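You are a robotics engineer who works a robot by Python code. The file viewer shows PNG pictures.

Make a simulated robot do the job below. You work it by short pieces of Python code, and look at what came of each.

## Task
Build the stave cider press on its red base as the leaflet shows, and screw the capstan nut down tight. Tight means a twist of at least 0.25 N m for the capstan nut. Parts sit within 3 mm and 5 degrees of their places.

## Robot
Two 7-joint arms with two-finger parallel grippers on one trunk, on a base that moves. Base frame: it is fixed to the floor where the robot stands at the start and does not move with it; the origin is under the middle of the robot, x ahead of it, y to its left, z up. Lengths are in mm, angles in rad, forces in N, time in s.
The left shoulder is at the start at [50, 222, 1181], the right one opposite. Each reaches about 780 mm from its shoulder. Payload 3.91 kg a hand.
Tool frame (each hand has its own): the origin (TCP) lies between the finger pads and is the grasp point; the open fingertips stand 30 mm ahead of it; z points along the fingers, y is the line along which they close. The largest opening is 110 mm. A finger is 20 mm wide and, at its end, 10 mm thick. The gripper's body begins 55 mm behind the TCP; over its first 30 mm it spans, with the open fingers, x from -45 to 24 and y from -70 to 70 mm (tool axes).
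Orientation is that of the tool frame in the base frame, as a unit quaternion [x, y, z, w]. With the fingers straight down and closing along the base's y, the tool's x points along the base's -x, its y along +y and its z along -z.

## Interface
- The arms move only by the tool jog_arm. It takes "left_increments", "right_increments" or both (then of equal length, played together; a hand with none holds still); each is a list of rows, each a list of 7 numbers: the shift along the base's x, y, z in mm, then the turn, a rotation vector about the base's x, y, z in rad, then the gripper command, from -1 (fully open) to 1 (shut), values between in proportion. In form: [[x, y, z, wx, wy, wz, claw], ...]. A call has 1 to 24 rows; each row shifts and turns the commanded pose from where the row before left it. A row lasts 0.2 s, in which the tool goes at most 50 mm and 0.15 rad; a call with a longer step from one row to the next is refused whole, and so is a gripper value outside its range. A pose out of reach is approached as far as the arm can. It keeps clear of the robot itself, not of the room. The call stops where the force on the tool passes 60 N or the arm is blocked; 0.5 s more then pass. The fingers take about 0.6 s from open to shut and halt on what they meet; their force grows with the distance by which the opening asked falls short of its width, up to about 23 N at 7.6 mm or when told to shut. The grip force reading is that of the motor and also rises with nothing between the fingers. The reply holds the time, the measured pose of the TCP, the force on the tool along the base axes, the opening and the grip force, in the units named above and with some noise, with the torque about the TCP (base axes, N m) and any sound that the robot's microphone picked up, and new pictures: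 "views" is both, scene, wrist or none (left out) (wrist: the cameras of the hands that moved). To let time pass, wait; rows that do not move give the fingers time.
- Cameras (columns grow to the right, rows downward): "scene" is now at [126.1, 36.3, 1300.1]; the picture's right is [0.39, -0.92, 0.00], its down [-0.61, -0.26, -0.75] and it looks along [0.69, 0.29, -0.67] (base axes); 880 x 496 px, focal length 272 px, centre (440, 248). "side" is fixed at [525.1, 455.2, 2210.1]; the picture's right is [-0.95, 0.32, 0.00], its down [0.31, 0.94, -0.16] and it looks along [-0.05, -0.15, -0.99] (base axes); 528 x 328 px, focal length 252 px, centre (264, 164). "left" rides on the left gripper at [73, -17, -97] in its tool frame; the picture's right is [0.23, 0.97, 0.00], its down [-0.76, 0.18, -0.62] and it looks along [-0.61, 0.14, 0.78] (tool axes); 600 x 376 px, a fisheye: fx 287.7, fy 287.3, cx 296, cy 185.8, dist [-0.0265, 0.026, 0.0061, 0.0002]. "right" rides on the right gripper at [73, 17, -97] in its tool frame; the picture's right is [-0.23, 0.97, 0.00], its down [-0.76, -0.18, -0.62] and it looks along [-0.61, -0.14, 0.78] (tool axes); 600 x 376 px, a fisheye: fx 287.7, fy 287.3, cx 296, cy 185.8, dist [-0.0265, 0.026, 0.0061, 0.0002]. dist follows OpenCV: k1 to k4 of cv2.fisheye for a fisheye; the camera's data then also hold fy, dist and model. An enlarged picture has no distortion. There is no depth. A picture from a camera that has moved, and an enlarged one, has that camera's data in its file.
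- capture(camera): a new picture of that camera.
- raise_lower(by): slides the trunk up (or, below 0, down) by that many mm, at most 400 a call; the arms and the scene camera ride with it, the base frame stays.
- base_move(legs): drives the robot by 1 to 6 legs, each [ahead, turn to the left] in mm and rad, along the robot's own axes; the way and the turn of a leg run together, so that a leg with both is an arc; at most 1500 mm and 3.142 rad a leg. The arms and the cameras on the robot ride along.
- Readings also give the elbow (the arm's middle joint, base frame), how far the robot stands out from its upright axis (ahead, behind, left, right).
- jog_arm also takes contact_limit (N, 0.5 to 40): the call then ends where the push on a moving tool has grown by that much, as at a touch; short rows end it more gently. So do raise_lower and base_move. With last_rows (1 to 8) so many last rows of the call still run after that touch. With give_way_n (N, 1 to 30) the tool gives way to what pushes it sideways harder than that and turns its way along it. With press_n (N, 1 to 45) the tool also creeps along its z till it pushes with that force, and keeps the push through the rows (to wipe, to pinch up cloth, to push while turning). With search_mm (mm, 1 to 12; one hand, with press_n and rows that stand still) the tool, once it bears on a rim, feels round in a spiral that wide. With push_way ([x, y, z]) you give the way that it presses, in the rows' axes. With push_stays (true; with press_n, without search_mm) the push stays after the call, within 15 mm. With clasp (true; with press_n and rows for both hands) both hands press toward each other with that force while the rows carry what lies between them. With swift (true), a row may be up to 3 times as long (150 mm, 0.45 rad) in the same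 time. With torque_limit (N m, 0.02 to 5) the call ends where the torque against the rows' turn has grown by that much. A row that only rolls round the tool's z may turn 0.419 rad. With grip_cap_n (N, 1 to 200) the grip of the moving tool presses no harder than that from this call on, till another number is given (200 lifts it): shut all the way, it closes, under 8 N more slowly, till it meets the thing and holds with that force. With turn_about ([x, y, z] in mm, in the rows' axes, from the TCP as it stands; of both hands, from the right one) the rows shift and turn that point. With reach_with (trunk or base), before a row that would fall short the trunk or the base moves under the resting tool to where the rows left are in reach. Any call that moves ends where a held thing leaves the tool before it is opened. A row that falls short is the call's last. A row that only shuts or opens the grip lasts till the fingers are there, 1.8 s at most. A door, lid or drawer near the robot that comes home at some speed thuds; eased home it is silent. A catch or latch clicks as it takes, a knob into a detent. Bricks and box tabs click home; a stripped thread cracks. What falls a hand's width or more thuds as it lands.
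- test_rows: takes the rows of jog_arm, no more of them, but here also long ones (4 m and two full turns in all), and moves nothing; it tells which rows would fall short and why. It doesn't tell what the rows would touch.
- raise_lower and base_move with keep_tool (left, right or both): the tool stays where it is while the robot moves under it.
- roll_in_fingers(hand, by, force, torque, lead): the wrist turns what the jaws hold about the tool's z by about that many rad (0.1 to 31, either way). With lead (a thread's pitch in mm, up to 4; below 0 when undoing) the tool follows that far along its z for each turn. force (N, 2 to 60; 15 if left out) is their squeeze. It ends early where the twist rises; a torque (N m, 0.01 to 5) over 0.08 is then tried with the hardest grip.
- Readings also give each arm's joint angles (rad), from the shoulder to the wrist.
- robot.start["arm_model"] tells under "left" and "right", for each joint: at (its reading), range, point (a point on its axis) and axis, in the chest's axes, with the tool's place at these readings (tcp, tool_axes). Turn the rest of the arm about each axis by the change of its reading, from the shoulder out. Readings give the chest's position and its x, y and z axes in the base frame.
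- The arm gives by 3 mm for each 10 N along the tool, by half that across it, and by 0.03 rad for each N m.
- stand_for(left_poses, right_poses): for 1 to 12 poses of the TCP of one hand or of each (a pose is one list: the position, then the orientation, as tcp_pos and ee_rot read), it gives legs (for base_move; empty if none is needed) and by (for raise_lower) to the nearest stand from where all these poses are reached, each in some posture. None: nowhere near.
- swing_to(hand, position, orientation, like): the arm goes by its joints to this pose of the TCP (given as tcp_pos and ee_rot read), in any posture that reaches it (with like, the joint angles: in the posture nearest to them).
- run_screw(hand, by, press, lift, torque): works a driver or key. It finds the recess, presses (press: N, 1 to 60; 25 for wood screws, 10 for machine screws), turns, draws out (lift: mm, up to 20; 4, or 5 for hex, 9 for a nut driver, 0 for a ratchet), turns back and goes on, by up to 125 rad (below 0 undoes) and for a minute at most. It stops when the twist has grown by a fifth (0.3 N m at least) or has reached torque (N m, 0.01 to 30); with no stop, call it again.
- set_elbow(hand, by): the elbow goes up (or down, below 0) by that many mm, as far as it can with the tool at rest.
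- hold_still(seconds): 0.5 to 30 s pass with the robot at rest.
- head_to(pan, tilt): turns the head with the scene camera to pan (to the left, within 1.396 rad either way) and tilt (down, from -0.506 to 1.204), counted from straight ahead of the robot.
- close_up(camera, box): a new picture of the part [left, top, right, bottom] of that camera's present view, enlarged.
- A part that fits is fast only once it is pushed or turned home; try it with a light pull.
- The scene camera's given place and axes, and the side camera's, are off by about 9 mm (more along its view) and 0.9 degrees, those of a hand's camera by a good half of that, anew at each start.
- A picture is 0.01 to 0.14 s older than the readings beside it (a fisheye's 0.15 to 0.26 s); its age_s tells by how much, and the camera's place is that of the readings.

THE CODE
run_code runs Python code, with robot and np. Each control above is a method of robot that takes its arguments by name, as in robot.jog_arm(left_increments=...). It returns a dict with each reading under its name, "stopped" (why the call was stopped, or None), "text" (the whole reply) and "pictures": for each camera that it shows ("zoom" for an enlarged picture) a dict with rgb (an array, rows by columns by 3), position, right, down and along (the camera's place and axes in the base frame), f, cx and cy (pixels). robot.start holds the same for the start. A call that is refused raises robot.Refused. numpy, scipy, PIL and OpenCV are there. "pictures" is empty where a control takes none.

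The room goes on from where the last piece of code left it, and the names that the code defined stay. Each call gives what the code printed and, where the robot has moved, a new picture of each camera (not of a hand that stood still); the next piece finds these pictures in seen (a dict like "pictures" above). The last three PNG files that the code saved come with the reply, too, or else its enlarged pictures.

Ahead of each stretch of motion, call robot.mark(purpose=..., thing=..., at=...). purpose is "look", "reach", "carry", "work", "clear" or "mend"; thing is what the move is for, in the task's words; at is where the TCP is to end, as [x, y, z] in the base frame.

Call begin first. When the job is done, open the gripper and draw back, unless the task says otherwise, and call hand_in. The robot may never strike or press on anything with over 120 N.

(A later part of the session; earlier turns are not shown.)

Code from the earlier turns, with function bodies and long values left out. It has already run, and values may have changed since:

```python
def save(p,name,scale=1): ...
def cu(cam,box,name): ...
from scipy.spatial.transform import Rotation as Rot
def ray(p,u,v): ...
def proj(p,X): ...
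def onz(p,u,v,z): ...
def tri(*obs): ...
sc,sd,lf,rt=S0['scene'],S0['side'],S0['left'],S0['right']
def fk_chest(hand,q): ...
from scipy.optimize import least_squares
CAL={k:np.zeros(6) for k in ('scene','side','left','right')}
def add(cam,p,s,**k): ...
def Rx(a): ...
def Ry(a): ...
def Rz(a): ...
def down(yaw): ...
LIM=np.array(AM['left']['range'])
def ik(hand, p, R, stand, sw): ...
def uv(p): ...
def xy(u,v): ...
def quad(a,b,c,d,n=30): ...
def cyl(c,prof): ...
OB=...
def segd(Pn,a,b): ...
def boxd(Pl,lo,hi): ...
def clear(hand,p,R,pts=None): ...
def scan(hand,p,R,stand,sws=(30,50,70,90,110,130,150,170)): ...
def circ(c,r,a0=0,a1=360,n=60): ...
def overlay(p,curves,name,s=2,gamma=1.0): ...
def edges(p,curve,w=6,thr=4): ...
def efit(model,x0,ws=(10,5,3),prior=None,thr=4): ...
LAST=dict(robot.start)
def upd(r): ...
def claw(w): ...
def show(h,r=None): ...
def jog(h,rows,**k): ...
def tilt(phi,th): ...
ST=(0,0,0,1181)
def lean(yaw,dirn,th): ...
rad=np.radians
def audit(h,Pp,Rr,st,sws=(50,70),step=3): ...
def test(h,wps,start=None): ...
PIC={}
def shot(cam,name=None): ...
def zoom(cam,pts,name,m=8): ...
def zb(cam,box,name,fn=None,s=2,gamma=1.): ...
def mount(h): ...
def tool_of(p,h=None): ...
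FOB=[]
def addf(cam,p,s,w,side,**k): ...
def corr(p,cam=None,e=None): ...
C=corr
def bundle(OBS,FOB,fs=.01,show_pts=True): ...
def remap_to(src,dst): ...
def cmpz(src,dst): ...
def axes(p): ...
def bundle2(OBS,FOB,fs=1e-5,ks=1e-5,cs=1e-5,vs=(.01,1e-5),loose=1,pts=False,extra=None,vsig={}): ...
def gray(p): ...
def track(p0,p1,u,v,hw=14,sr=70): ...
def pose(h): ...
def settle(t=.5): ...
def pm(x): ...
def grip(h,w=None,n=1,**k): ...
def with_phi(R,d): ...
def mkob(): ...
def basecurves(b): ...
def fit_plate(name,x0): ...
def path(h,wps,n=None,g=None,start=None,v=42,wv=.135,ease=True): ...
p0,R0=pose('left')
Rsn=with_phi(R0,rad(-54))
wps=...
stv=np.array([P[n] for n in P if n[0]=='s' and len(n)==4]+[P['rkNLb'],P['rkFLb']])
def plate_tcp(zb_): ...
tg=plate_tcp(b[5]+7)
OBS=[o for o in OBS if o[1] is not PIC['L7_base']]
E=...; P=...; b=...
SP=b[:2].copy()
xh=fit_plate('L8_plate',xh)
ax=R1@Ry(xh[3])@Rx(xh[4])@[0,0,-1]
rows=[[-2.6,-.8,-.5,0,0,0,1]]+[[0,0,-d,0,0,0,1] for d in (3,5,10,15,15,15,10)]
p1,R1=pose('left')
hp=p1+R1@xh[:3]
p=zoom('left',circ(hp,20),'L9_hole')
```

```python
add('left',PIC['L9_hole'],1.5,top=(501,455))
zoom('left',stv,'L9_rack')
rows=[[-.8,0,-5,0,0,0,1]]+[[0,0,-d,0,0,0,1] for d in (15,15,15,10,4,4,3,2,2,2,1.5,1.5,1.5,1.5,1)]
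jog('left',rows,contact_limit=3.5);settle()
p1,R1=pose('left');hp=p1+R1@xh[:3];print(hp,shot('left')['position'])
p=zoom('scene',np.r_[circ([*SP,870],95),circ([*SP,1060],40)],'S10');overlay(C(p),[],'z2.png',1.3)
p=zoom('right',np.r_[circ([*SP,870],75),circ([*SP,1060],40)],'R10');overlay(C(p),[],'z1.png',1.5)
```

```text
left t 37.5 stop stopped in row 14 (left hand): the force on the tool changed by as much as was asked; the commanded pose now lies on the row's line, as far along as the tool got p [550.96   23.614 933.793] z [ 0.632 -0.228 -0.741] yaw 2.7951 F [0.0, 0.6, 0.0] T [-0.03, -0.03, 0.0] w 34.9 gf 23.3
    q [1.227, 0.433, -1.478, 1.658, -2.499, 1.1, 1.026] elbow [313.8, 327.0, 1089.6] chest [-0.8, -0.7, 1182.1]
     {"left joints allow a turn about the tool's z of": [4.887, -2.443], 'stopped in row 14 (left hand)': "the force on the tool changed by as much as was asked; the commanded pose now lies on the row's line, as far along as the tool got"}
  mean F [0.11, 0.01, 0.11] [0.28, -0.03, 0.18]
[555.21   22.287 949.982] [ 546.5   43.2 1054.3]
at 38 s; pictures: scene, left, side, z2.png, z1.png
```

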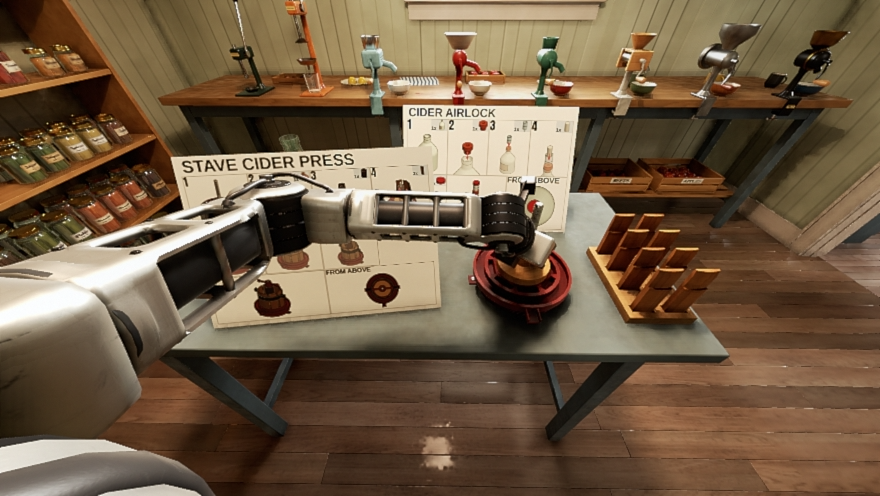

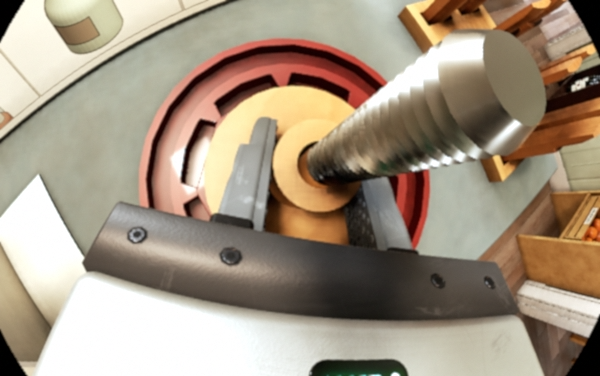

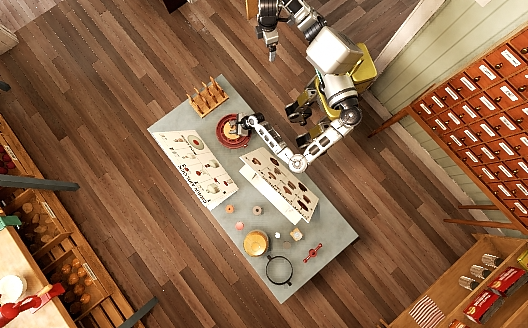

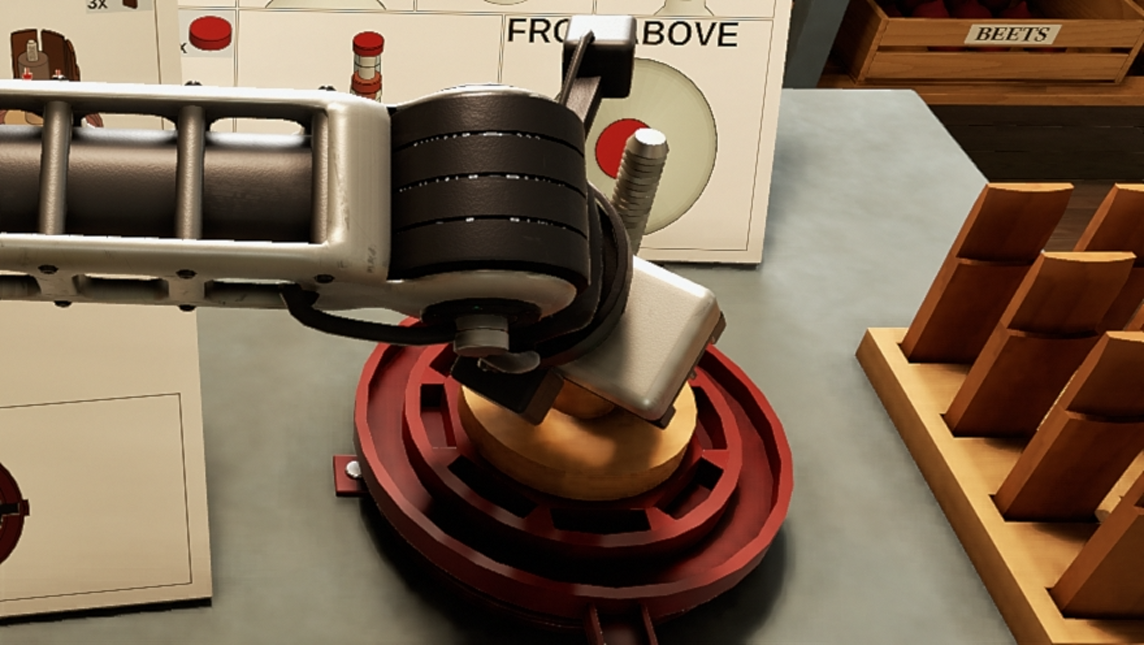

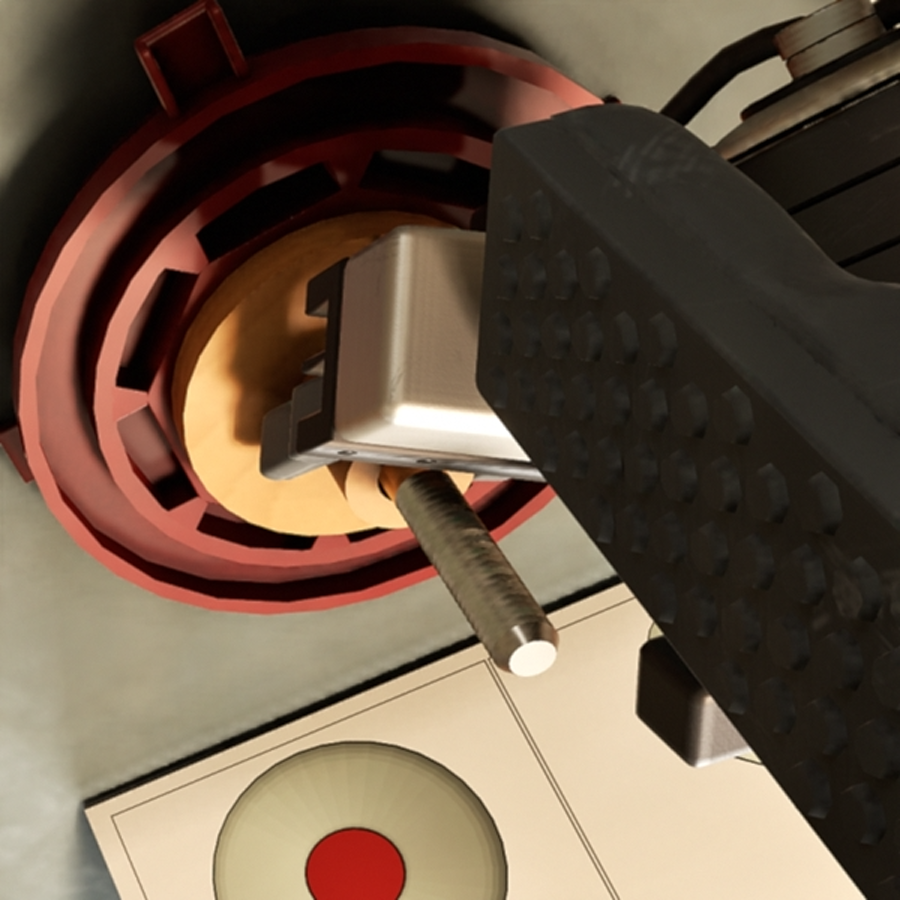

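```python
f=C(shot('left','L10'))
xt=efit(lambda x:[(f,circ(x,5.4))],onz(f,515,73,1041),ws=(15,6,3))
print('tip',xt,proj(f,xt))
add('left',PIC['L10'],1,top=proj(f,xt)[0])
add('right',PIC['R10'],1.5,top=(533,658),o0=(351,190),o7=(203,265),o6=(143,398),o5=(197,510))
addf('right',PIC['R10'],1.5,110.2,1,a=(495,128),b=(476,385))
ex=lambda b,P:[(b[2]-(P['ptop'][2]+45.6-62.5))/.7]
E,b,P=bundle2(OBS,FOB,vs=(.5,.002),extra=ex)
def simq(h,q,rows,st,W=np.ones(7)):
    q=np.array(q,float);Rc=Rz(st[2]);c=np.array([st[0],st[1],st[3]]);p,R,_,_=fk_chest(h,q);out=[]
    for row in rows:
        for k in range(3):
            p=p+Rc.T@np.array(row[:3])/3;R=Rot.from_rotvec(Rc.T@np.array(row[3:6])/3).as_matrix()@R
            for it in range(4):
                pc,Rq,pts,axs=fk_chest(h,q);J=np.r_[np.cross(axs,pc-pts).T/1000,axs.T]*W;e=np.r_[(p-pc)/1000,Rot.from_matrix(R@Rq.T).as_rotvec()]
                dq=W*(J.T@np.linalg.solve(J@J.T+1e-6*np.eye(6),e));bad=(q+dq>LIM[:,1])|(q+dq<LIM[:,0])
                if bad.any(): J[:,bad]=0;dq=W*(J.T@np.linalg.solve(J@J.T+1e-4*np.eye(6),e))
                q=np.clip(q+dq,LIM[:,0],LIM[:,1])
        pc,Rq,pts,_=fk_chest(h,q);out.append((q.copy(),Rc@pc+c,Rc@Rq,pts[[1,3,5]]@Rc.T+c,np.linalg.norm(p-pc)))
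    return out
def swivel(h,pts):
    N=pts[2]-pts[0];N/=np.linalg.norm(N);dn=np.array([0,0,-1.]);dn-=N*(dn@N);dn/=np.linalg.norm(dn);e=pts[1]-pts[0]
    return round(np.degrees(np.arctan2(e@np.cross(N,dn)*(1 if h=='left' else -1),e@dn)))
o=simq('left',[1.496,0.431,-1.33,1.702,-2.187,1.326,0.918],[[0,0,-15.2,0,0,0]]*10,ST);print(o[-1][0],LAST['left_joint angles'])
rows,_,_=path('left',wps,v=26,start=(p0,R0));o=simq('left',[1.929,2.314,-2.032,1.669,-1.859,0.679,0.04],rows,ST);print(o[-1][0],[1.541,0.752,-1.244,2.194,-2.056,1.48,1.052])
for q in ([2.238,2.536,-1.796,1.943,-2.086,1.257,0.089],[2.171,2.349,-2.087,1.646,-2.061,0.888,0.136],[2.021,2.433,-1.71,1.902,-1.855,1.162,0.017],[1.929,2.314,-2.032,1.669,-1.859,0.679,0.04],[1.541,0.752,-1.244,2.194,-2.056,1.48,1.052],[1.496,0.431,-1.33,1.702,-2.187,1.326,0.918],[1.361,0.44,-1.403,1.714,-2.34,1.225,0.977],LAST['left_joint angles']): print(swivel('left',fk_chest('left',q)[2][[1,3,5]]),end=' ')
for stB in ((170,0,0,1235),):
    for n,p,yaw in [('block',[566,473,890],2.06),('block hi',[566,473,1215],2.06),('spindle hi',[*SP,1215],2.06),('spindle',[*SP,997],2.06)]:
        print(n);scan('left',p,down(yaw),stB,(70,90,100,110,120,130))
```

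```text
fit n 58 med 0.23 x [ 554.127   22.387 1037.808]
tip [ 554.127   22.387 1037.808] [[518.015  76.075]]
cost 106.5 table z 840.0 ptop [218.9 699.8 904. ]
   scene [3.4 6.  8.4] [-6.4 15.9 14.6  0.  -0.   0.  -0. ] +- [1.  1.3 1.2]
   side [  3.5  -3.8 -13.8] [-3.2 -1.3 -1.  -0.   0.  -0.   0. ] +- [3.1 2.9 1.6]
   left [-6.1  1.4 -2. ] [  1.3  -0.4 -12.7   0.    0.   -0.   -0. ] +- [0.3 0.5 1.3]
   right [-5.9  0.1 13.5] [ 2.3 -7.4 -2.1  0.   0.   0.   0. ] +- [0.7 0.7 1.5]
  V {0: ([0.0, -0.2, 0.2], [-0.1, -1.5, 1.4]), 1: ([-0.1, 0.1, -0.2], [0.4, 0.0, 1.3]), 2: ([0.3, -0.2, 0.1], [0.3, 2.2, -0.3]), 3: ([0.3, -0.0, 0.2], [0.5, 0.9, -1.3]), 4: ([0.3, -0.3, -0.5], [0.2, 0.2, -0.0]), 5: ([-0.4, 0.3, 0.1], [-0.5, -0.6, -0.0]), 6: ([-0.2, 0.2, 0.1], [-0.1, -1.0, -0.2]), 7: ([0.0, 0.1, 0.0], [-0.3, 0.6, 0.6]), 8: ([0.0, -0.0, -0.1], [-0.2, -0.1, -0.0])}
   base [ 554.581   21.568  886.394    3.502   59.462 1038.012] +- [0.607 0.487 1.504] finger [ 9.734  0.856 30.235  4.328  0.231]
   worst [('right', 'o5', 7.1), ('side', 's00L', 2.6), ('left', 'o6', 2.6), ('right', 'o7', 2.5), ('side', 's10L', 2.1), ('scene', 'o2', 2.0)]
[ 1.233  0.433 -1.486  1.647 -2.488  1.088  1.022] [1.227, 0.433, -1.478, 1.658, -2.499, 1.098, 1.026]
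[ 1.546  0.757 -1.243  2.191 -2.043  1.474  1.048] [1.541, 0.752, -1.244, 2.194, -2.056, 1.48, 1.052]
59 75 69 87 80 79 79 79 block
   70 [ 0.27  1.06 -0.29  1.51 -2.06  1.55 -1.  ] lim j6 0.46 (-40, 'leaf', 'fore') [ 278.  480. 1096.]
   90 [ 0.59  1.26 -0.85  1.51 -1.82  1.32 -0.91] lim j6 0.68 (-32, 'leaf', 'fore') [ 289.  501. 1155.]
   100 [ 0.97  1.32 -1.34  1.51 -1.7   1.2  -0.89] lim j6 0.80 (-15, 'leaf', 'fore') [ 299.  505. 1186.]
   110 [ 1.43  1.31 -1.92  1.51 -1.58  1.08 -0.88] lim j3 0.64 (0, 'leaf', 'fore') [ 313.  505. 1215.]
   120 [ 1.77  1.25 -2.38  1.51 -1.45  0.96 -0.89] lim j3 0.19 (13, 'leaf', 'fore') [ 329.  500. 1243.]
   130 [ 1.96  1.15 -2.68  1.51 -1.3   0.84 -0.92] lim j3 -0.12 (19, 'bottle', 'body') [ 347.  490. 1268.]
block hi
   70 [ 1.81  1.29 -1.3   1.48 -1.55  2.08 -0.88] lim j6 -0.07 (92, 'leaf', 'fing') [ 316.  503. 1264.]
   90 [ 2.58  1.24 -2.3   1.48 -1.31  1.84 -0.92] lim j6 0.16 (92, 'leaf', 'fing') [ 291.  499. 1322.]
   100 [ 2.78  1.15 -2.61  1.48 -1.19  1.73 -0.96] lim j3 -0.05 (92, 'leaf', 'fing') [ 283.  489. 1352.]
   110 [ 2.88  1.04 -2.83  1.48 -1.06  1.62 -1.01] lim j3 -0.27 (92, 'leaf', 'fing') [ 278.  476. 1380.]
   120 [ 2.93  0.93 -3.    1.48 -0.94  1.52 -1.07] lim j3 -0.44 (92, 'leaf', 'fing') [ 278.  459. 1407.]
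   130 [ 2.94  0.81  3.14  1.48 -0.8   1.43 -1.15] lim j3 -0.57 (92, 'leaf', 'fing') [ 281.  439. 1431.]
spindle hi
   70 [ 1.62  0.21 -1.05  1.66 -1.47  2.09  0.4 ] lim j6 -0.09 (98, 'leaf', 'upper') [ 514.  268. 1259.]
   90 [ 1.86  0.3  -1.35  1.66 -1.26  1.84  0.35] lim j6 0.17 (157, 'leaf', 'upper') [ 496.  292. 1323.]
   100 [ 1.99  0.32 -1.51  1.66 -1.15  1.72  0.3 ] lim j6 0.29 (181, 'leaf', 'fing') [ 483.  297. 1355.]
   110 [ 2.13  0.32 -1.68  1.66 -1.04  1.6   0.24] lim j6 0.41 (181, 'leaf', 'fing') [ 466.  296. 1386.]
   120 [ 2.26  0.29 -1.84  1.66 -0.92  1.49  0.17] lim j6 0.51 (181, 'leaf', 'fing') [ 448.  290. 1415.]
   130 [ 2.38  0.25 -1.99  1.66 -0.79  1.39  0.08] lim j3 0.58 (181, 'leaf', 'fing') [ 427.  279. 1442.]
spindle
   70 [ 1.2   0.33 -1.32  1.81 -1.88  1.77  0.33] lim j6 0.24 (-17, 'leaf', 'upper') [ 491.  299. 1136.]
   90 [ 1.49  0.35 -1.64  1.81 -1.67  1.5   0.39] lim j6 0.51 (48, 'leaf', 'upper') [ 505.  305. 1210.]
   100 [ 1.63  0.33 -1.8   1.81 -1.56  1.36  0.39] lim j6 0.65 (83, 'leaf', 'fore') [ 508.  300. 1248.]
   110 [ 1.77  0.29 -1.95  1.81 -1.46  1.22  0.38] lim j3 0.62 (104, 'leaf', 'fore') [ 506.  290. 1284.]
   120 [ 1.89  0.23 -2.09  1.81 -1.34  1.08  0.36] lim j3 0.48 (108, 'leaf', 'back') [ 502.  274. 1318.]
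   130 [ 2.01  0.16 -2.22  1.81 -1.21  0.95  0.31] lim j3 0.34 (108, 'leaf', 'back') [ 494.  253. 1349.]
at 38 s; pictures: none, as the robot has not moved
```

```python
OBS=[o for o in OBS if not(o[0]=='right' and o[2]=='o5')]
E,b,P=bundle2(OBS,FOB,vs=(.5,.002),extra=ex);CAL.update(E);SP=b[:2].copy()
bt=np.array([619.5,623.7,1045]);OB['bottle']=cyl(bt,[(841,56),(960,56),(1015,22),(1045,20)])
def clear(hand,p,R,pts=None,w=60,allp=False):
    out=[]
    for n,Pn in OB.items():
        Pl=(Pn-np.array(p))@R;cy=-17 if hand=='left' else 17
        ds=dict(fing=boxd(Pl,[-12,-w/2-20,-55],[12,w/2+20,30]),body=boxd(Pl,[-24,-70,-90],[24,70,-55]),back=boxd(Pl,[-52,-45,-230],[40,45,-60]),cam=boxd(Pl,[30,cy-22,-160],[110,cy+22,-88]))
        if pts is not None: ds.update(upper=segd(Pn,pts[0],pts[1])-58,fore=segd(Pn,pts[1],pts[2])-45)
        k=min(ds,key=ds.get);out.append((round(ds[k]),n,k))
    return sorted(out) if allp else min(out)
T0=np.array([521,-346.3]);TH=np.radians(20.87);TV=np.array([np.cos(TH),np.sin(TH)]);TU=np.array([-np.sin(TH),np.cos(TH)])
BL=P['blk'].copy();print(BL,uv(BL),uv(SP))
for th in (0,-10,-20,-30):
    print(th,[(ph,clear('left',BL-[0,0,14],tilt(rad(ph),rad(th)))) for ph in range(-90,60,15)])
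def best(h,p,R,st,sws=range(60,171,10),mg=.08):
    o=[(-999,)]
    for sw in sws:
        r=ik(h,p,R,st,rad(sw))
        if r is None: break
        if np.minimum(r[0]-LIM[:,0],LIM[:,1]-r[0]).min()>mg and r[0][3]>.45:
            o.append((round(min(segd(OB['leaf'],r[1][0],r[1][1])-58,segd(OB['leaf'],r[1][1],r[1][2])-45)),sw))
    return max(o)
for th,ph in ((0,-30),(-15,-10),(-25,-10),(-25,-35)):
    print('tilt',th,ph)
    for u in (430,500,570,640):
        print(u,[(hd,best('left',BL-[0,0,14],tilt(rad(ph),rad(th)),(*xy(u,-200),hd,1238)),best('left',[*SP,1090],tilt(rad(-70),rad(th)),(*xy(u,-200),hd,1238))[0]>0) for hd in (-.15,0,.15,.3,.45)])
```

```text
cost 93.1 table z 839.9 ptop [218.9 699.8 903.9]
   scene [3.4 6.  8.3] [-6.5 16.  14.6  0.  -0.   0.  -0. ] +- [1.  1.3 1.2]
   side [  3.9  -3.3 -14.1] [-2.9 -1.6 -1.1 -0.  -0.  -0.   0. ] +- [3.1 2.9 1.6]
   left [-6.2  1.4 -1.9] [  1.4  -0.3 -12.8   0.    0.   -0.   -0. ] +- [0.3 0.5 1.3]
   right [-5.7 -0.1 13.7] [ 1.6 -8.4 -1.7  0.   0.   0.   0. ] +- [0.7 0.7 1.5]
  V {0: ([0.0, -0.2, 0.2], [-0.1, -1.6, 1.4]), 1: ([-0.1, 0.1, -0.2], [0.3, -0.0, 1.3]), 2: ([0.3, -0.1, 0.1], [0.2, 2.1, -0.3]), 3: ([0.3, 0.0, 0.2], [0.6, 1.0, -1.5]), 4: ([0.3, -0.3, -0.5], [0.2, 0.2, -0.0]), 5: ([-0.4, 0.3, 0.1], [-0.4, -0.5, -0.0]), 6: ([-0.1, 0.2, 0.1], [-0.1, -0.9, -0.1]), 7: ([0.0, 0.1, 0.0], [-0.3, 0.6, 0.6]), 8: ([0.0, -0.0, -0.1], [-0.1, -0.1, -0.1])}
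   base [ 554.662   21.495  886.304    3.503   59.401 1037.945] +- [0.605 0.484 1.503] finger [ 9.726  0.857 30.263  4.326  0.242]
   worst [('side', 's00L', 2.6), ('left', 'o6', 2.3), ('right', 'o6', 2.3), ('scene', 'o5', 2.1), ('right', 'o7', 2.1), ('side', 's10L', 2.0)]
[566.571 472.527 896.955] [748.87  334.287] [331.672 162.48 ]
0 [(-90, (43, 'bottle', 'back')), (-75, (37, 'bottle', 'back')), (-60, (37, 'bottle', 'back')), (-45, (32, 'bottle', 'body')), (-30, (32, 'bottle', 'body')), (-15, (34, 'bottle', 'body')), (0, (30, 'bottle', 'body')), (15, (35, 'bottle', 'body')), (30, (18, 'bottle', 'cam')), (45, (0, 'bottle', 'cam'))]
-10 [(-90, (46, 'leaf', 'back')), (-75, (44, 'leaf2', 'cam')), (-60, (38, 'leaf2', 'cam')), (-45, (37, 'bottle', 'body')), (-30, (33, 'bottle', 'body')), (-15, (34, 'bottle', 'body')), (0, (28, 'bottle', 'body')), (15, (26, 'bottle', 'body')), (30, (10, 'bottle', 'cam')), (45, (0, 'bottle', 'cam'))]
-20 [(-90, (35, 'leaf', 'back')), (-75, (30, 'leaf2', 'cam')), (-60, (19, 'leaf2', 'cam')), (-45, (20, 'leaf2', 'cam')), (-30, (28, 'leaf2', 'cam')), (-15, (34, 'bottle', 'body')), (0, (25, 'bottle', 'body')), (15, (17, 'bottle', 'body')), (30, (10, 'bottle', 'cam')), (45, (0, 'bottle', 'cam'))]
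-30 [(-90, (33, 'leaf', 'back')), (-75, (18, 'leaf2', 'cam')), (-60, (0, 'leaf2', 'cam')), (-45, (0, 'leaf2', 'cam')), (-30, (28, 'leaf2', 'cam')), (-15, (34, 'bottle', 'body')), (0, (25, 'bottle', 'body')), (15, (13, 'bottle', 'body')), (30, (10, 'bottle', 'cam')), (45, (0, 'bottle', 'cam'))]
tilt 0 -30
430 [(-0.15, (-4, 110), True), (0, (7, 120), True), (0.15, (14, 130), True), (0.3, (6, 130), True), (0.45, (-5, 130), True)]
500 [(-0.15, (7, 110), True), (0, (19, 120), True), (0.15, (23, 130), True), (0.3, (14, 130), True), (0.45, (1, 130), False)]
570 [(-0.15, (36, 120), True), (0, (31, 120), True), (0.15, (31, 130), True), (0.3, (20, 130), False), (0.45, (5, 130), False)]
640 [(-0.15, (48, 120), True), (0, (48, 130), False), (0.15, (37, 130), False), (0.3, (23, 130), False), (0.45, (10, 140), False)]
tilt -15 -10
430 [(-0.15, (25, 120), True), (0, (33, 130), True), (0.15, (23, 130), True), (0.3, (9, 130), True), (0.45, (-9, 140), True)]
500 [(-0.15, (39, 120), True), (0, (44, 130), True), (0.15, (33, 130), True), (0.3, (17, 130), False), (0.45, (-3, 140), False)]
570 [(-0.15, (52, 120), True), (0, (54, 130), True), (0.15, (39, 130), False), (0.3, (20, 130), False), (0.45, (-6, 140), False)]
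640 [(-0.15, (72, 130), False), (0, (60, 130), False), (0.15, (42, 130), False), (0.3, (22, 140), False), (0.45, (-999,), False)]
tilt -25 -10
430 [(-0.15, (42, 130), True), (0, (33, 130), True), (0.15, (19, 130), True), (0.3, (0, 140), True), (0.45, (-999,), False)]
500 [(-0.15, (55, 130), True), (0, (44, 130), True), (0.15, (27, 130), False), (0.3, (7, 140), False), (0.45, (-999,), False)]
570 [(-0.15, (66, 130), True), (0, (52, 130), False), (0.15, (31, 130), False), (0.3, (3, 140), False), (0.45, (-999,), False)]
640 [(-0.15, (73, 130), False), (0, (54, 130), False), (0.15, (32, 140), False), (0.3, (-999,), False), (0.45, (-999,), False)]
tilt -25 -35
430 [(-0.15, (24, 120), True), (0, (31, 130), True), (0.15, (19, 130), True), (0.3, (3, 130), True), (0.45, (-20, 140), False)]
500 [(-0.15, (38, 120), True), (0, (41, 130), True), (0.15, (27, 130), False), (0.3, (8, 130), False), (0.45, (-999,), False)]
570 [(-0.15, (61, 130), True), (0, (49, 130), False), (0.15, (31, 130), False), (0.3, (12, 140), False), (0.45, (-999,), False)]
640 [(-0.15, (67, 130), False), (0, (51, 130), False), (0.15, (28, 130), False), (0.3, (-6, 130), False), (0.45, (-999,), False)]
at 38 s; pictures: none, as the robot has not moved
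```

```python
for v in (-205,):
  for th,ph in ((0,-75),(-12,-20)):
    print('tilt',th,ph)
    for u in (580,620,660,700):
        print(u,[(hd,best('left',BL-[0,0,12],tilt(rad(ph),rad(th)),(*xy(u,v),hd,1238),range(90,150,5)),best('left',[*SP,1090],tilt(rad(-75),rad(th)),(*xy(u,v),hd,1238))[0]>0) for hd in (-.55,-.45,-.35,-.25,-.15)])
T1=C(PIC['T1'],'side')
for n,(u,v) in dict(wr=(297,114),wl=(313,152),kr=(291,108),kl=(300,141),hipr=(315,85),hipl=(325,125)).items(): print(n,[onz(T1,u,v,z).round()[:2] for z in (100,450,600,800)])
print('legs',[uv(onz(C(sc,'scene'),u,v,0)) for u,v in ((280,434),(552,439))])
p=C(zb('side',[270,50,390,175],'T_body'))
overlay(p,[circ([0,0,840],r,-120,120) for r in (100,150,200)]+[np.array([[0,-200,840],[0,200,840]])],'z1.png',2.5,.8)
```

```text
tilt 0 -75
580 [(-0.55, (-999,), True), (-0.45, (58, 145), True), (-0.35, (15, 105), True), (-0.25, (32, 115), True), (-0.15, (37, 120), True)]
620 [(-0.55, (-17, 90), True), (-0.45, (13, 100), True), (-0.35, (35, 110), True), (-0.25, (46, 120), True), (-0.15, (44, 120), True)]
660 [(-0.55, (22, 100), True), (-0.45, (45, 110), True), (-0.35, (51, 115), True), (-0.25, (53, 120), True), (-0.15, (53, 125), True)]
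700 [(-0.55, (47, 105), True), (-0.45, (59, 115), True), (-0.35, (62, 120), True), (-0.25, (61, 125), True), (-0.15, (57, 125), False)]
tilt -12 -20
580 [(-0.55, (-1, 95), True), (-0.45, (27, 105), True), (-0.35, (48, 115), True), (-0.25, (53, 120), True), (-0.15, (55, 125), True)]
620 [(-0.55, (22, 100), True), (-0.45, (49, 110), True), (-0.35, (64, 120), True), (-0.25, (66, 125), True), (-0.15, (61, 125), True)]
660 [(-0.55, (57, 110), True), (-0.45, (67, 115), True), (-0.35, (71, 120), True), (-0.25, (71, 125), True), (-0.15, (69, 130), False)]
700 [(-0.55, (70, 115), True), (-0.45, (79, 120), True), (-0.35, (80, 125), True), (-0.25, (75, 125), False), (-0.15, (71, 130), False)]
wr [array([  -0., -202.]), array([ 86., -94.]), array([122., -47.]), array([172.,  15.])]
wl [array([-17., 164.]), array([ 72., 212.]), array([110., 232.]), array([161., 260.])]
kr [array([  32., -271.]), array([ 112., -152.]), array([ 147., -100.]), array([193., -32.])]
kl [array([57., 37.]), array([133., 106.]), array([166., 135.]), array([210., 175.])]
hipr [array([-245., -408.]), array([-119., -266.]), array([ -65., -205.]), array([   7., -124.])]
hipl [array([-199.,  -30.]), array([-81.,  50.]), array([-30.,  84.]), array([ 38., 130.])]
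legs [array([1143.429,   72.827]), array([53.415, 70.435])]
at 38 s; pictures: z1.png
```

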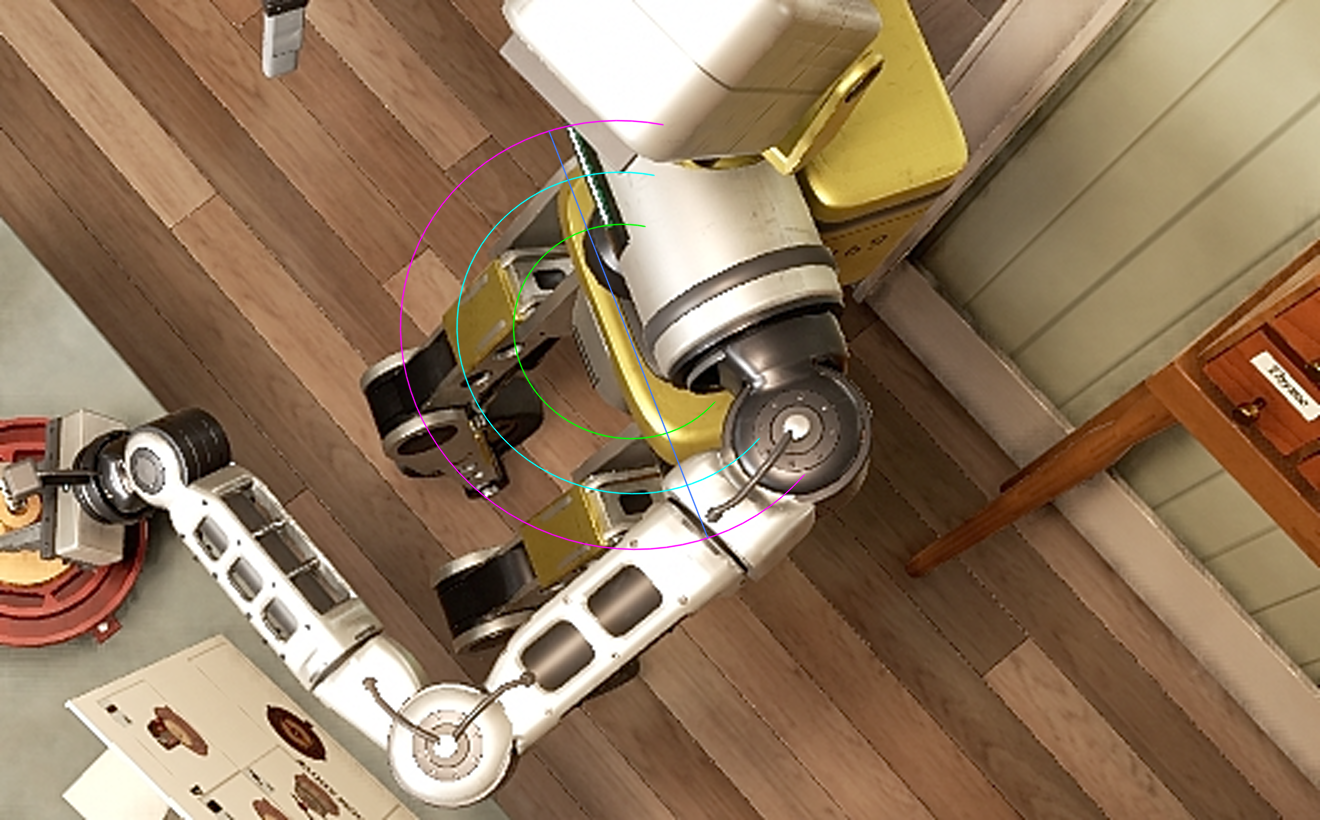

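```python
def sim(h,q,wps,st,start,step=3,w=60,**k):
    rows,Pp,Rr=path(h,wps,start=start,**k);o=simq(h,q,rows,st);cl=[clear(h,x[1],x[2],x[3],w) for x in o]
    for i,x in enumerate(o):
        if step and (i%step==0 or i==len(o)-1): print('  ',i,x[1].round(),x[0].round(2),'sw',swivel(h,x[3]),'ez',round(x[3][1,2]),cl[i],'err',round(x[4],1))
    Q=np.array([x[0] for x in o]);m=np.minimum(Q-LIM[:,0],LIM[:,1]-Q).min(0)
    print(' rows',len(rows),'min clear',min(cl),'leaf-arm',round(min(min(segd(OB['leaf'],x[3][0],x[3][1])-58,segd(OB['leaf'],x[3][1],x[3][2])-45) for x in o)),'margin j%d %.2f'%(m.argmin()+1,m.min()),'err',round(max(x[4] for x in o),1),'sw',swivel(h,o[-1][3]))
    return o[-1][0],(np.array(wps[-1][0],float),wps[-1][1])
def xfer(p,R,sa,sb): 
    Rr=Rz(sb[2]-sa[2]);return Rr@(np.array(p)-[sa[0],sa[1],sa[3]])+[sb[0],sb[1],sb[3]],Rr@R
SA=(*xy(640,-200),-.28,1238);print(SA)
S00=(0,0,0,1182)
p1,R1=pose('left')
for th,ph in ((0,-70),(-12,-25)):
    print('=====',th,ph)
    Rb=tilt(rad(ph),rad(th));Pb=BL-[0,0,12];Phi=np.array([Pb[0]-10,Pb[1]-5,1190])
    ph0,Rh0=xfer(Phi,Rb,SA,S00);print(ph0)
    q,s_=sim('left',LAST['left_joint angles'],[(p1-65*R1[:,2],R1),([440,130,1110],tilt(rad(-18),rad(25))),([380,260,1140],Rh0)],S00,(p1,R1),step=0)
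    S01=(0,0,0,1238);s_=xfer(*s_,S00,SA);print(s_[0])
    q,s_=sim('left',q,[(Phi,Rb)],SA,s_,step=0)
    for sw in (95,105,115):
        q=ik('left',Phi,Rb,SA,rad(sw))[0];print(sw,q.round(2))
        q2,s2=sim('left',q,[(Pb+[0,0,70],Rb),(Pb,Rb)],SA,(Phi,Rb),step=3 if sw==105 else 0)
        Rs=tilt(rad(-70),rad(th))
        q3,s3=sim('left',q2,[(Pb+[0,0,70],Rb),(Phi,Rb),([560,330,1210],Rb),([555,130,1190],Rs),([*SP,1110],Rs),([*SP,995],Rs)],SA,s2,step=0)
```

```text
(np.float64(106.1225398751144), np.float64(180.46056522895105), -0.28, 1238)
===== 0 -70
[ 353.573  400.371 1134.   ]
 rows 15 min clear (71, 'leaf', 'body') leaf-arm 80 margin j6 0.00 err 0.0 sw 75
[ 543.176  325.32  1196.   ]
 rows 7 min clear (61, 'leaf', 'fing') leaf-arm 90 margin j6 0.00 err 0.0 sw 74
95 [ 2.92  1.27 -2.65  1.87 -1.21  1.72 -0.51]
 rows 11 min clear (35, 'bottle', 'back') leaf-arm 54 margin j3 0.00 err 0.0 sw 122
 rows 25 min clear (35, 'bottle', 'back') leaf-arm 55 margin j3 0.00 err 0.0 sw 128
105 [ 3.06  1.14 -2.89  1.87 -1.11  1.59 -0.56]
   0 [ 557.  468. 1182.] [ 2.85  1.31 -2.57  1.88 -1.25  1.74 -0.49] sw 92 ez 1317 (77, 'leaf', 'fing') err 0.0
   3 [ 563.  471. 1095.] [ 2.64  1.42 -2.57  1.95 -1.42  1.58 -0.48] sw 94 ez 1279 (64, 'leaf', 'body') err 0.0
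   6 [566. 473. 980.] [ 2.26  1.39 -2.57  1.92 -1.57  1.23 -0.47] sw 106 ez 1265 (61, 'leaf', 'body') err 0.0
   9 [567. 473. 893.] [ 1.93  1.25 -2.56  1.8  -1.61  0.91 -0.43] sw 121 ez 1259 (35, 'bottle', 'back') err 0.0
   10 [567. 473. 885.] [ 1.9   1.24 -2.57  1.79 -1.61  0.89 -0.43] sw 122 ez 1258 (35, 'bottle', 'back') err 0.0
 rows 11 min clear (35, 'bottle', 'back') leaf-arm 54 margin j3 0.00 err 0.0 sw 122
 rows 25 min clear (35, 'bottle', 'back') leaf-arm 55 margin j3 0.00 err 0.0 sw 128
115 [ 3.11  1.   -3.04  1.87 -1.01  1.47 -0.63]
 rows 11 min clear (35, 'bottle', 'back') leaf-arm 54 margin j3 0.00 err 0.0 sw 122
 rows 25 min clear (35, 'bottle', 'back') leaf-arm 55 margin j3 0.00 err 0.0 sw 128
===== -12 -25
[ 353.573  400.371 1134.   ]
 rows 14 min clear (71, 'leaf', 'body') leaf-arm 80 margin j6 0.00 err 0.0 sw 86
[ 543.176  325.32  1196.   ]
 rows 7 min clear (61, 'leaf', 'fing') leaf-arm 118 margin j6 0.00 err 0.0 sw 88
95 [ 2.54  1.22 -2.3   1.74 -1.19  1.92  0.29]
 rows 11 min clear (33, 'bottle', 'body') leaf-arm 71 margin j3 0.06 err 0.0 sw 125
 rows 26 min clear (33, 'bottle', 'body') leaf-arm 73 margin j3 0.06 err 0.0 sw 123
105 [ 2.75  1.12 -2.61  1.74 -1.09  1.8   0.23]
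   0 [ 557.  468. 1182.] [ 2.71  1.15 -2.57  1.75 -1.12  1.81  0.25] sw 103 ez 1352 (79, 'leaf', 'fing') err 0.0
   3 [ 563.  471. 1095.] [ 2.51  1.23 -2.56  1.81 -1.27  1.63  0.26] sw 105 ez 1318 (72, 'leaf', 'fing') err 0.0
   6 [566. 473. 980.] [ 2.17  1.2  -2.56  1.78 -1.38  1.32  0.27] sw 115 ez 1291 (54, 'bottle', 'fing') err 0.0
   9 [567. 473. 893.] [ 1.88  1.09 -2.56  1.66 -1.39  1.05  0.26] sw 126 ez 1267 (33, 'bottle', 'body') err 0.0
   10 [567. 473. 885.] [ 1.85  1.07 -2.56  1.64 -1.39  1.03  0.26] sw 127 ez 1264 (33, 'bottle', 'body') err 0.0
 rows 11 min clear (33, 'bottle', 'body') leaf-arm 73 margin j3 0.00 err 0.0 sw 127
 rows 26 min clear (33, 'bottle', 'body') leaf-arm 75 margin j3 0.00 err 0.0 sw 126
115 [ 2.86  1.   -2.82  1.74 -0.99  1.68  0.16]
 rows 11 min clear (33, 'bottle', 'body') leaf-arm 73 margin j3 0.00 err 0.0 sw 127
 rows 26 min clear (33, 'bottle', 'body') leaf-arm 75 margin j3 0.00 err 0.0 sw 126
at 38 s; pictures: none, as the robot has not moved
```

```python
def drive(st,legs):
    x,y,h=st[:3];tr=[]
    for d,a in legs:
        for k in range(40): h+=a/80;x+=d/40*np.cos(h);y+=d/40*np.sin(h);h+=a/80;tr.append((x,y,h))
    return np.array(tr)
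def stand():
    c=LAST['chest position'];a=np.array(LAST['chest axes']);return (c[0],c[1],float(np.arctan2(a[0][1],a[0][0])),c[2])
mk=lambda x:[[40,x[0]],[x[1],0],[50,SA[2]-x[0]]]
sol=least_squares(lambda x:drive(stand(),mk(x))[-1,:2]-SA[:2],[1.1,130]);legs=np.round(mk(sol.x),3).tolist();print(legs,max(uv(t)[1] for t in drive(stand(),legs)))
Rb=tilt(rad(-25),rad(-12));Pb=BL-[0,0,12];Phi=np.array([Pb[0]-10,Pb[1]-5,1190]);ph0,Rh0=xfer(Phi,Rb,SA,S00)
p1,R1=pose('left')
wps=[(p1-65*R1[:,2],R1),([440,130,1110],tilt(rad(-18),rad(25))),([380,260,1140],Rh0)]
test('left',wps)
robot.mark(purpose='clear',thing='press plate',at=[380,260,1140])
grip('left',62)
rows,_,_=path('left',wps,v=36);r=jog('left',rows)
assert not r['stopped']
robot.mark(purpose='reach',thing='spacer block',at=Pb.round(1).tolist())
r=upd(robot.raise_lower(by=56));show('left',r)
r=upd(robot.base_move(legs=legs));show('left',r);settle();print(LAST['text'])
```

```text
[[40.0, 1.3], [141.874, 0.0], [50.0, -1.58]] -200.06499170247957
test: every row is in reach
left t 38.5 stop None p [550.974  23.588 933.698] z [ 0.632 -0.228 -0.741] yaw 2.795 F [1.0, 0.2, -1.5] T [0.02, 0.0, -0.02] w 62.0 gf 0.0
    q [1.225, 0.433, -1.478, 1.658, -2.499, 1.098, 1.026] elbow [313.8, 327.0, 1089.6] chest [-0.8, -0.7, 1182.2]
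     {'left_mean force': [-0.17, 0.11, 0.33], 'right_mean force': [-0.01, 0.11, -0.1], "left joints allow a turn about the tool's z of": [4.887, -2.443]}
left t 41.9 stop None p [ 379.99   259.562 1142.715] z [-0.208  0.029 -0.978] yaw 2.9832 F [0.2, -0.2, -0.2] T [0.03, -0.02, 0.03] w 62.0 gf 0.1
    q [1.986, 0.953, -1.618, 1.789, -1.119, 1.957, 0.75] elbow [223.9, 453.7, 1257.1] chest [-0.8, -0.7, 1182.0]
     {"left joints allow a turn about the tool's z of": [3.665, -2.269]}
left t 43.2 stop None p [ 378.898  259.686 1197.302] z [-0.207  0.031 -0.978] yaw 2.9835 F [0.5, -0.2, 0.0] T [0.03, 0.03, -0.04] w 62.0 gf 0.1
    q [1.984, 0.955, -1.62, 1.791, -1.122, 1.955, 0.75] elbow [223.4, 453.5, 1313.1] chest [-0.8, -1.0, 1236.9]
left t 51.6 stop None p [ 542.993  327.469 1197.086] z [-0.19   0.087 -0.978] yaw 2.7004 F [0.1, 1.2, -0.6] T [-0.05, 0.0, 0.02] w 62.0 gf 0.1
    q [1.984, 0.953, -1.616, 1.789, -1.121, 1.958, 0.75] elbow [447.3, 556.5, 1313.8] chest [106.3, 184.1, 1237.3]
  mean F [-0.51, 0.12, 0.0] [-0.01, 0.15, 0.13]
t: 52.1
left_tcp_pos: [541.3, 326.1, 1196.0]
left_ee_rot: [0.97, -0.218, -0.103, -0.022]
left_contact_force: [-0.5, -0.3, 0.2]
left_mean force: [-0.51, 0.12, 0.0]
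left_ft_torque: [0.01, -0.03, -0.02]
left_gripper_width: 62.0
left_finger_force: 0.0
left_joint angles: [1.984, 0.953, -1.616, 1.791, -1.121, 1.958, 0.75]
left_elbow: [447.3, 556.5, 1313.8]
right_tcp_pos: [360.6, -43.8, 1361.4]
right_ee_rot: [0.14, 0.99, 0.0, 0.001]
right_contact_force: [-0.8, 0.0, -0.3]
right_mean force: [-0.01, 0.15, 0.13]
right_ft_torque: [-0.01, -0.03, -0.01]
right_gripper_width: 110.2
right_finger_force: 0.1
right_joint angles: [2.367, 0.651, -1.454, 1.712, -0.792, 2.012, -1.859]
right_elbow: [209.7, -251.0, 1414.9]
trunk travel left (down, up): [-479.0, 4.0]
robot x, y, heading: [105.6, 183.9, -0.279]
stands out: [502.0, 293.0, 517.0, 451.0]
chest position: [106.5, 183.8, 1237.3]
chest axes: [[0.9606, -0.2778, 0.0], [0.2778, 0.9606, 0.0], [0.0, 0.0, 1.0]]
head pan, tilt: [0.4, 0.728]
at 52 s; pictures: scene, right, left, side
```

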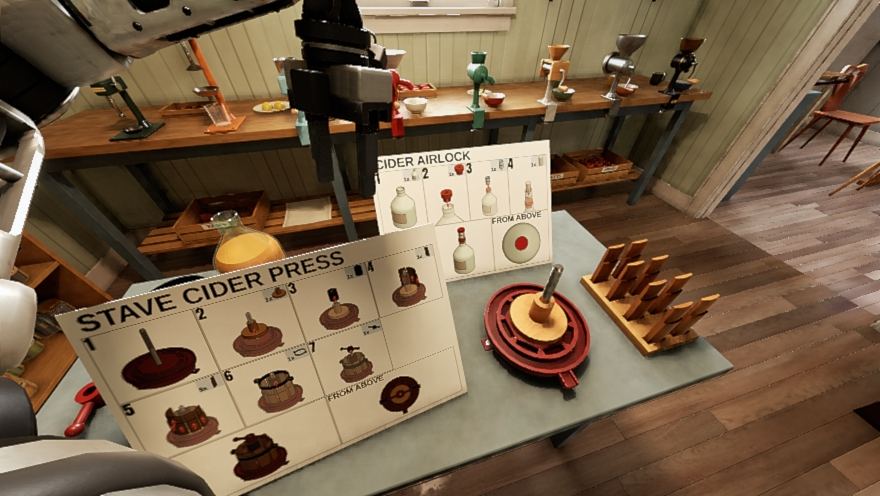

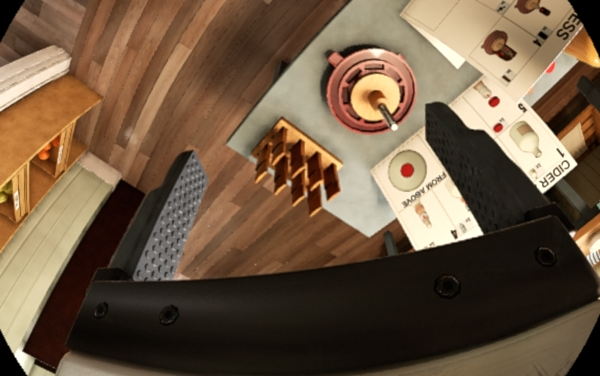

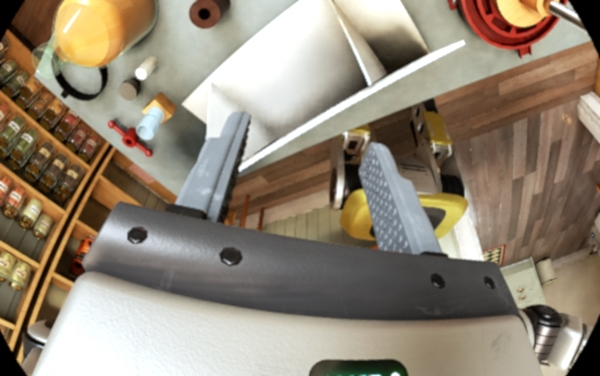

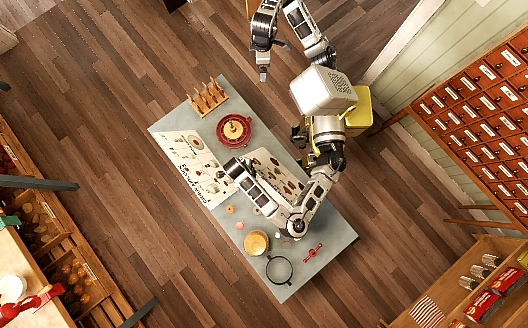

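```python
p=zoom('right',np.r_[circ([*SP,887],75),circ([*SP,1040],12)],'R11_base');overlay(C(p),basecurves(b),'z1.png',2)
p=zoom('scene',np.r_[circ([*SP,887],75),circ([*SP,1040],12),stv],'S11');overlay(C(p),basecurves(b)+[np.array([P['s%d%dL'%(i,j)],P['s%d%dR'%(i,j)]]) for i in range(4) for j in range(2)],'z2.png',1.6)
p=zoom('left',np.r_[circ(BL,30),circ(P['wht'],20),[P['foot']]],'L11');overlay(C(p),[circ(BL,9),circ(BL,21),circ(P['wht'],11),circ(P['foot'],2)],'z3.png',2)
zoom('right',stv,'R11_rack')
SA=stand();print(SA)
q,s_=sim('left',LAST['left_joint angles'],[([552,440,1180],Rb),(Pb+[-3,-2,200],Rb),(Pb+[0,0,75],Rb),(Pb,Rb)],SA,pose('left'),step=2)
```

```text
(106.5, 183.8, -0.2815140219559255, 1237.3)
   0 [ 543.  338. 1198.] [ 1.99  0.98 -1.62  1.8  -1.13  1.97  0.73] sw 89 ez 1310 (61, 'leaf', 'fing') err 0.0
   2 [ 547.  402. 1192.] [ 2.08  1.15 -1.72  1.81 -1.18  2.    0.56] sw 88 ez 1302 (64, 'leaf', 'fing') err 0.0
   4 [ 555.  454. 1162.] [ 2.08  1.28 -1.81  1.81 -1.29  1.98  0.4 ] sw 87 ez 1284 (60, 'leaf', 'fing') err 0.0
   6 [ 563.  471. 1073.] [ 1.93  1.35 -1.91  1.83 -1.43  1.76  0.31] sw 93 ez 1261 (61, 'leaf', 'body') err 0.0
   8 [566. 473. 990.] [ 1.77  1.32 -2.01  1.79 -1.52  1.52  0.3 ] sw 101 ez 1247 (54, 'bottle', 'fing') err 0.0
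   10 [566. 473. 915.] [ 1.61  1.24 -2.08  1.71 -1.56  1.3   0.29] sw 109 ez 1232 (37, 'bottle', 'body') err 0.0
   12 [566. 473. 886.] [ 1.54  1.2  -2.1   1.66 -1.57  1.22  0.29] sw 113 ez 1224 (34, 'bottle', 'body') err 0.0
 rows 13 min clear (34, 'bottle', 'body') leaf-arm 60 margin j6 0.00 err 0.0 sw 113
at 52 s; pictures: z1.png, z2.png, z3.png
```

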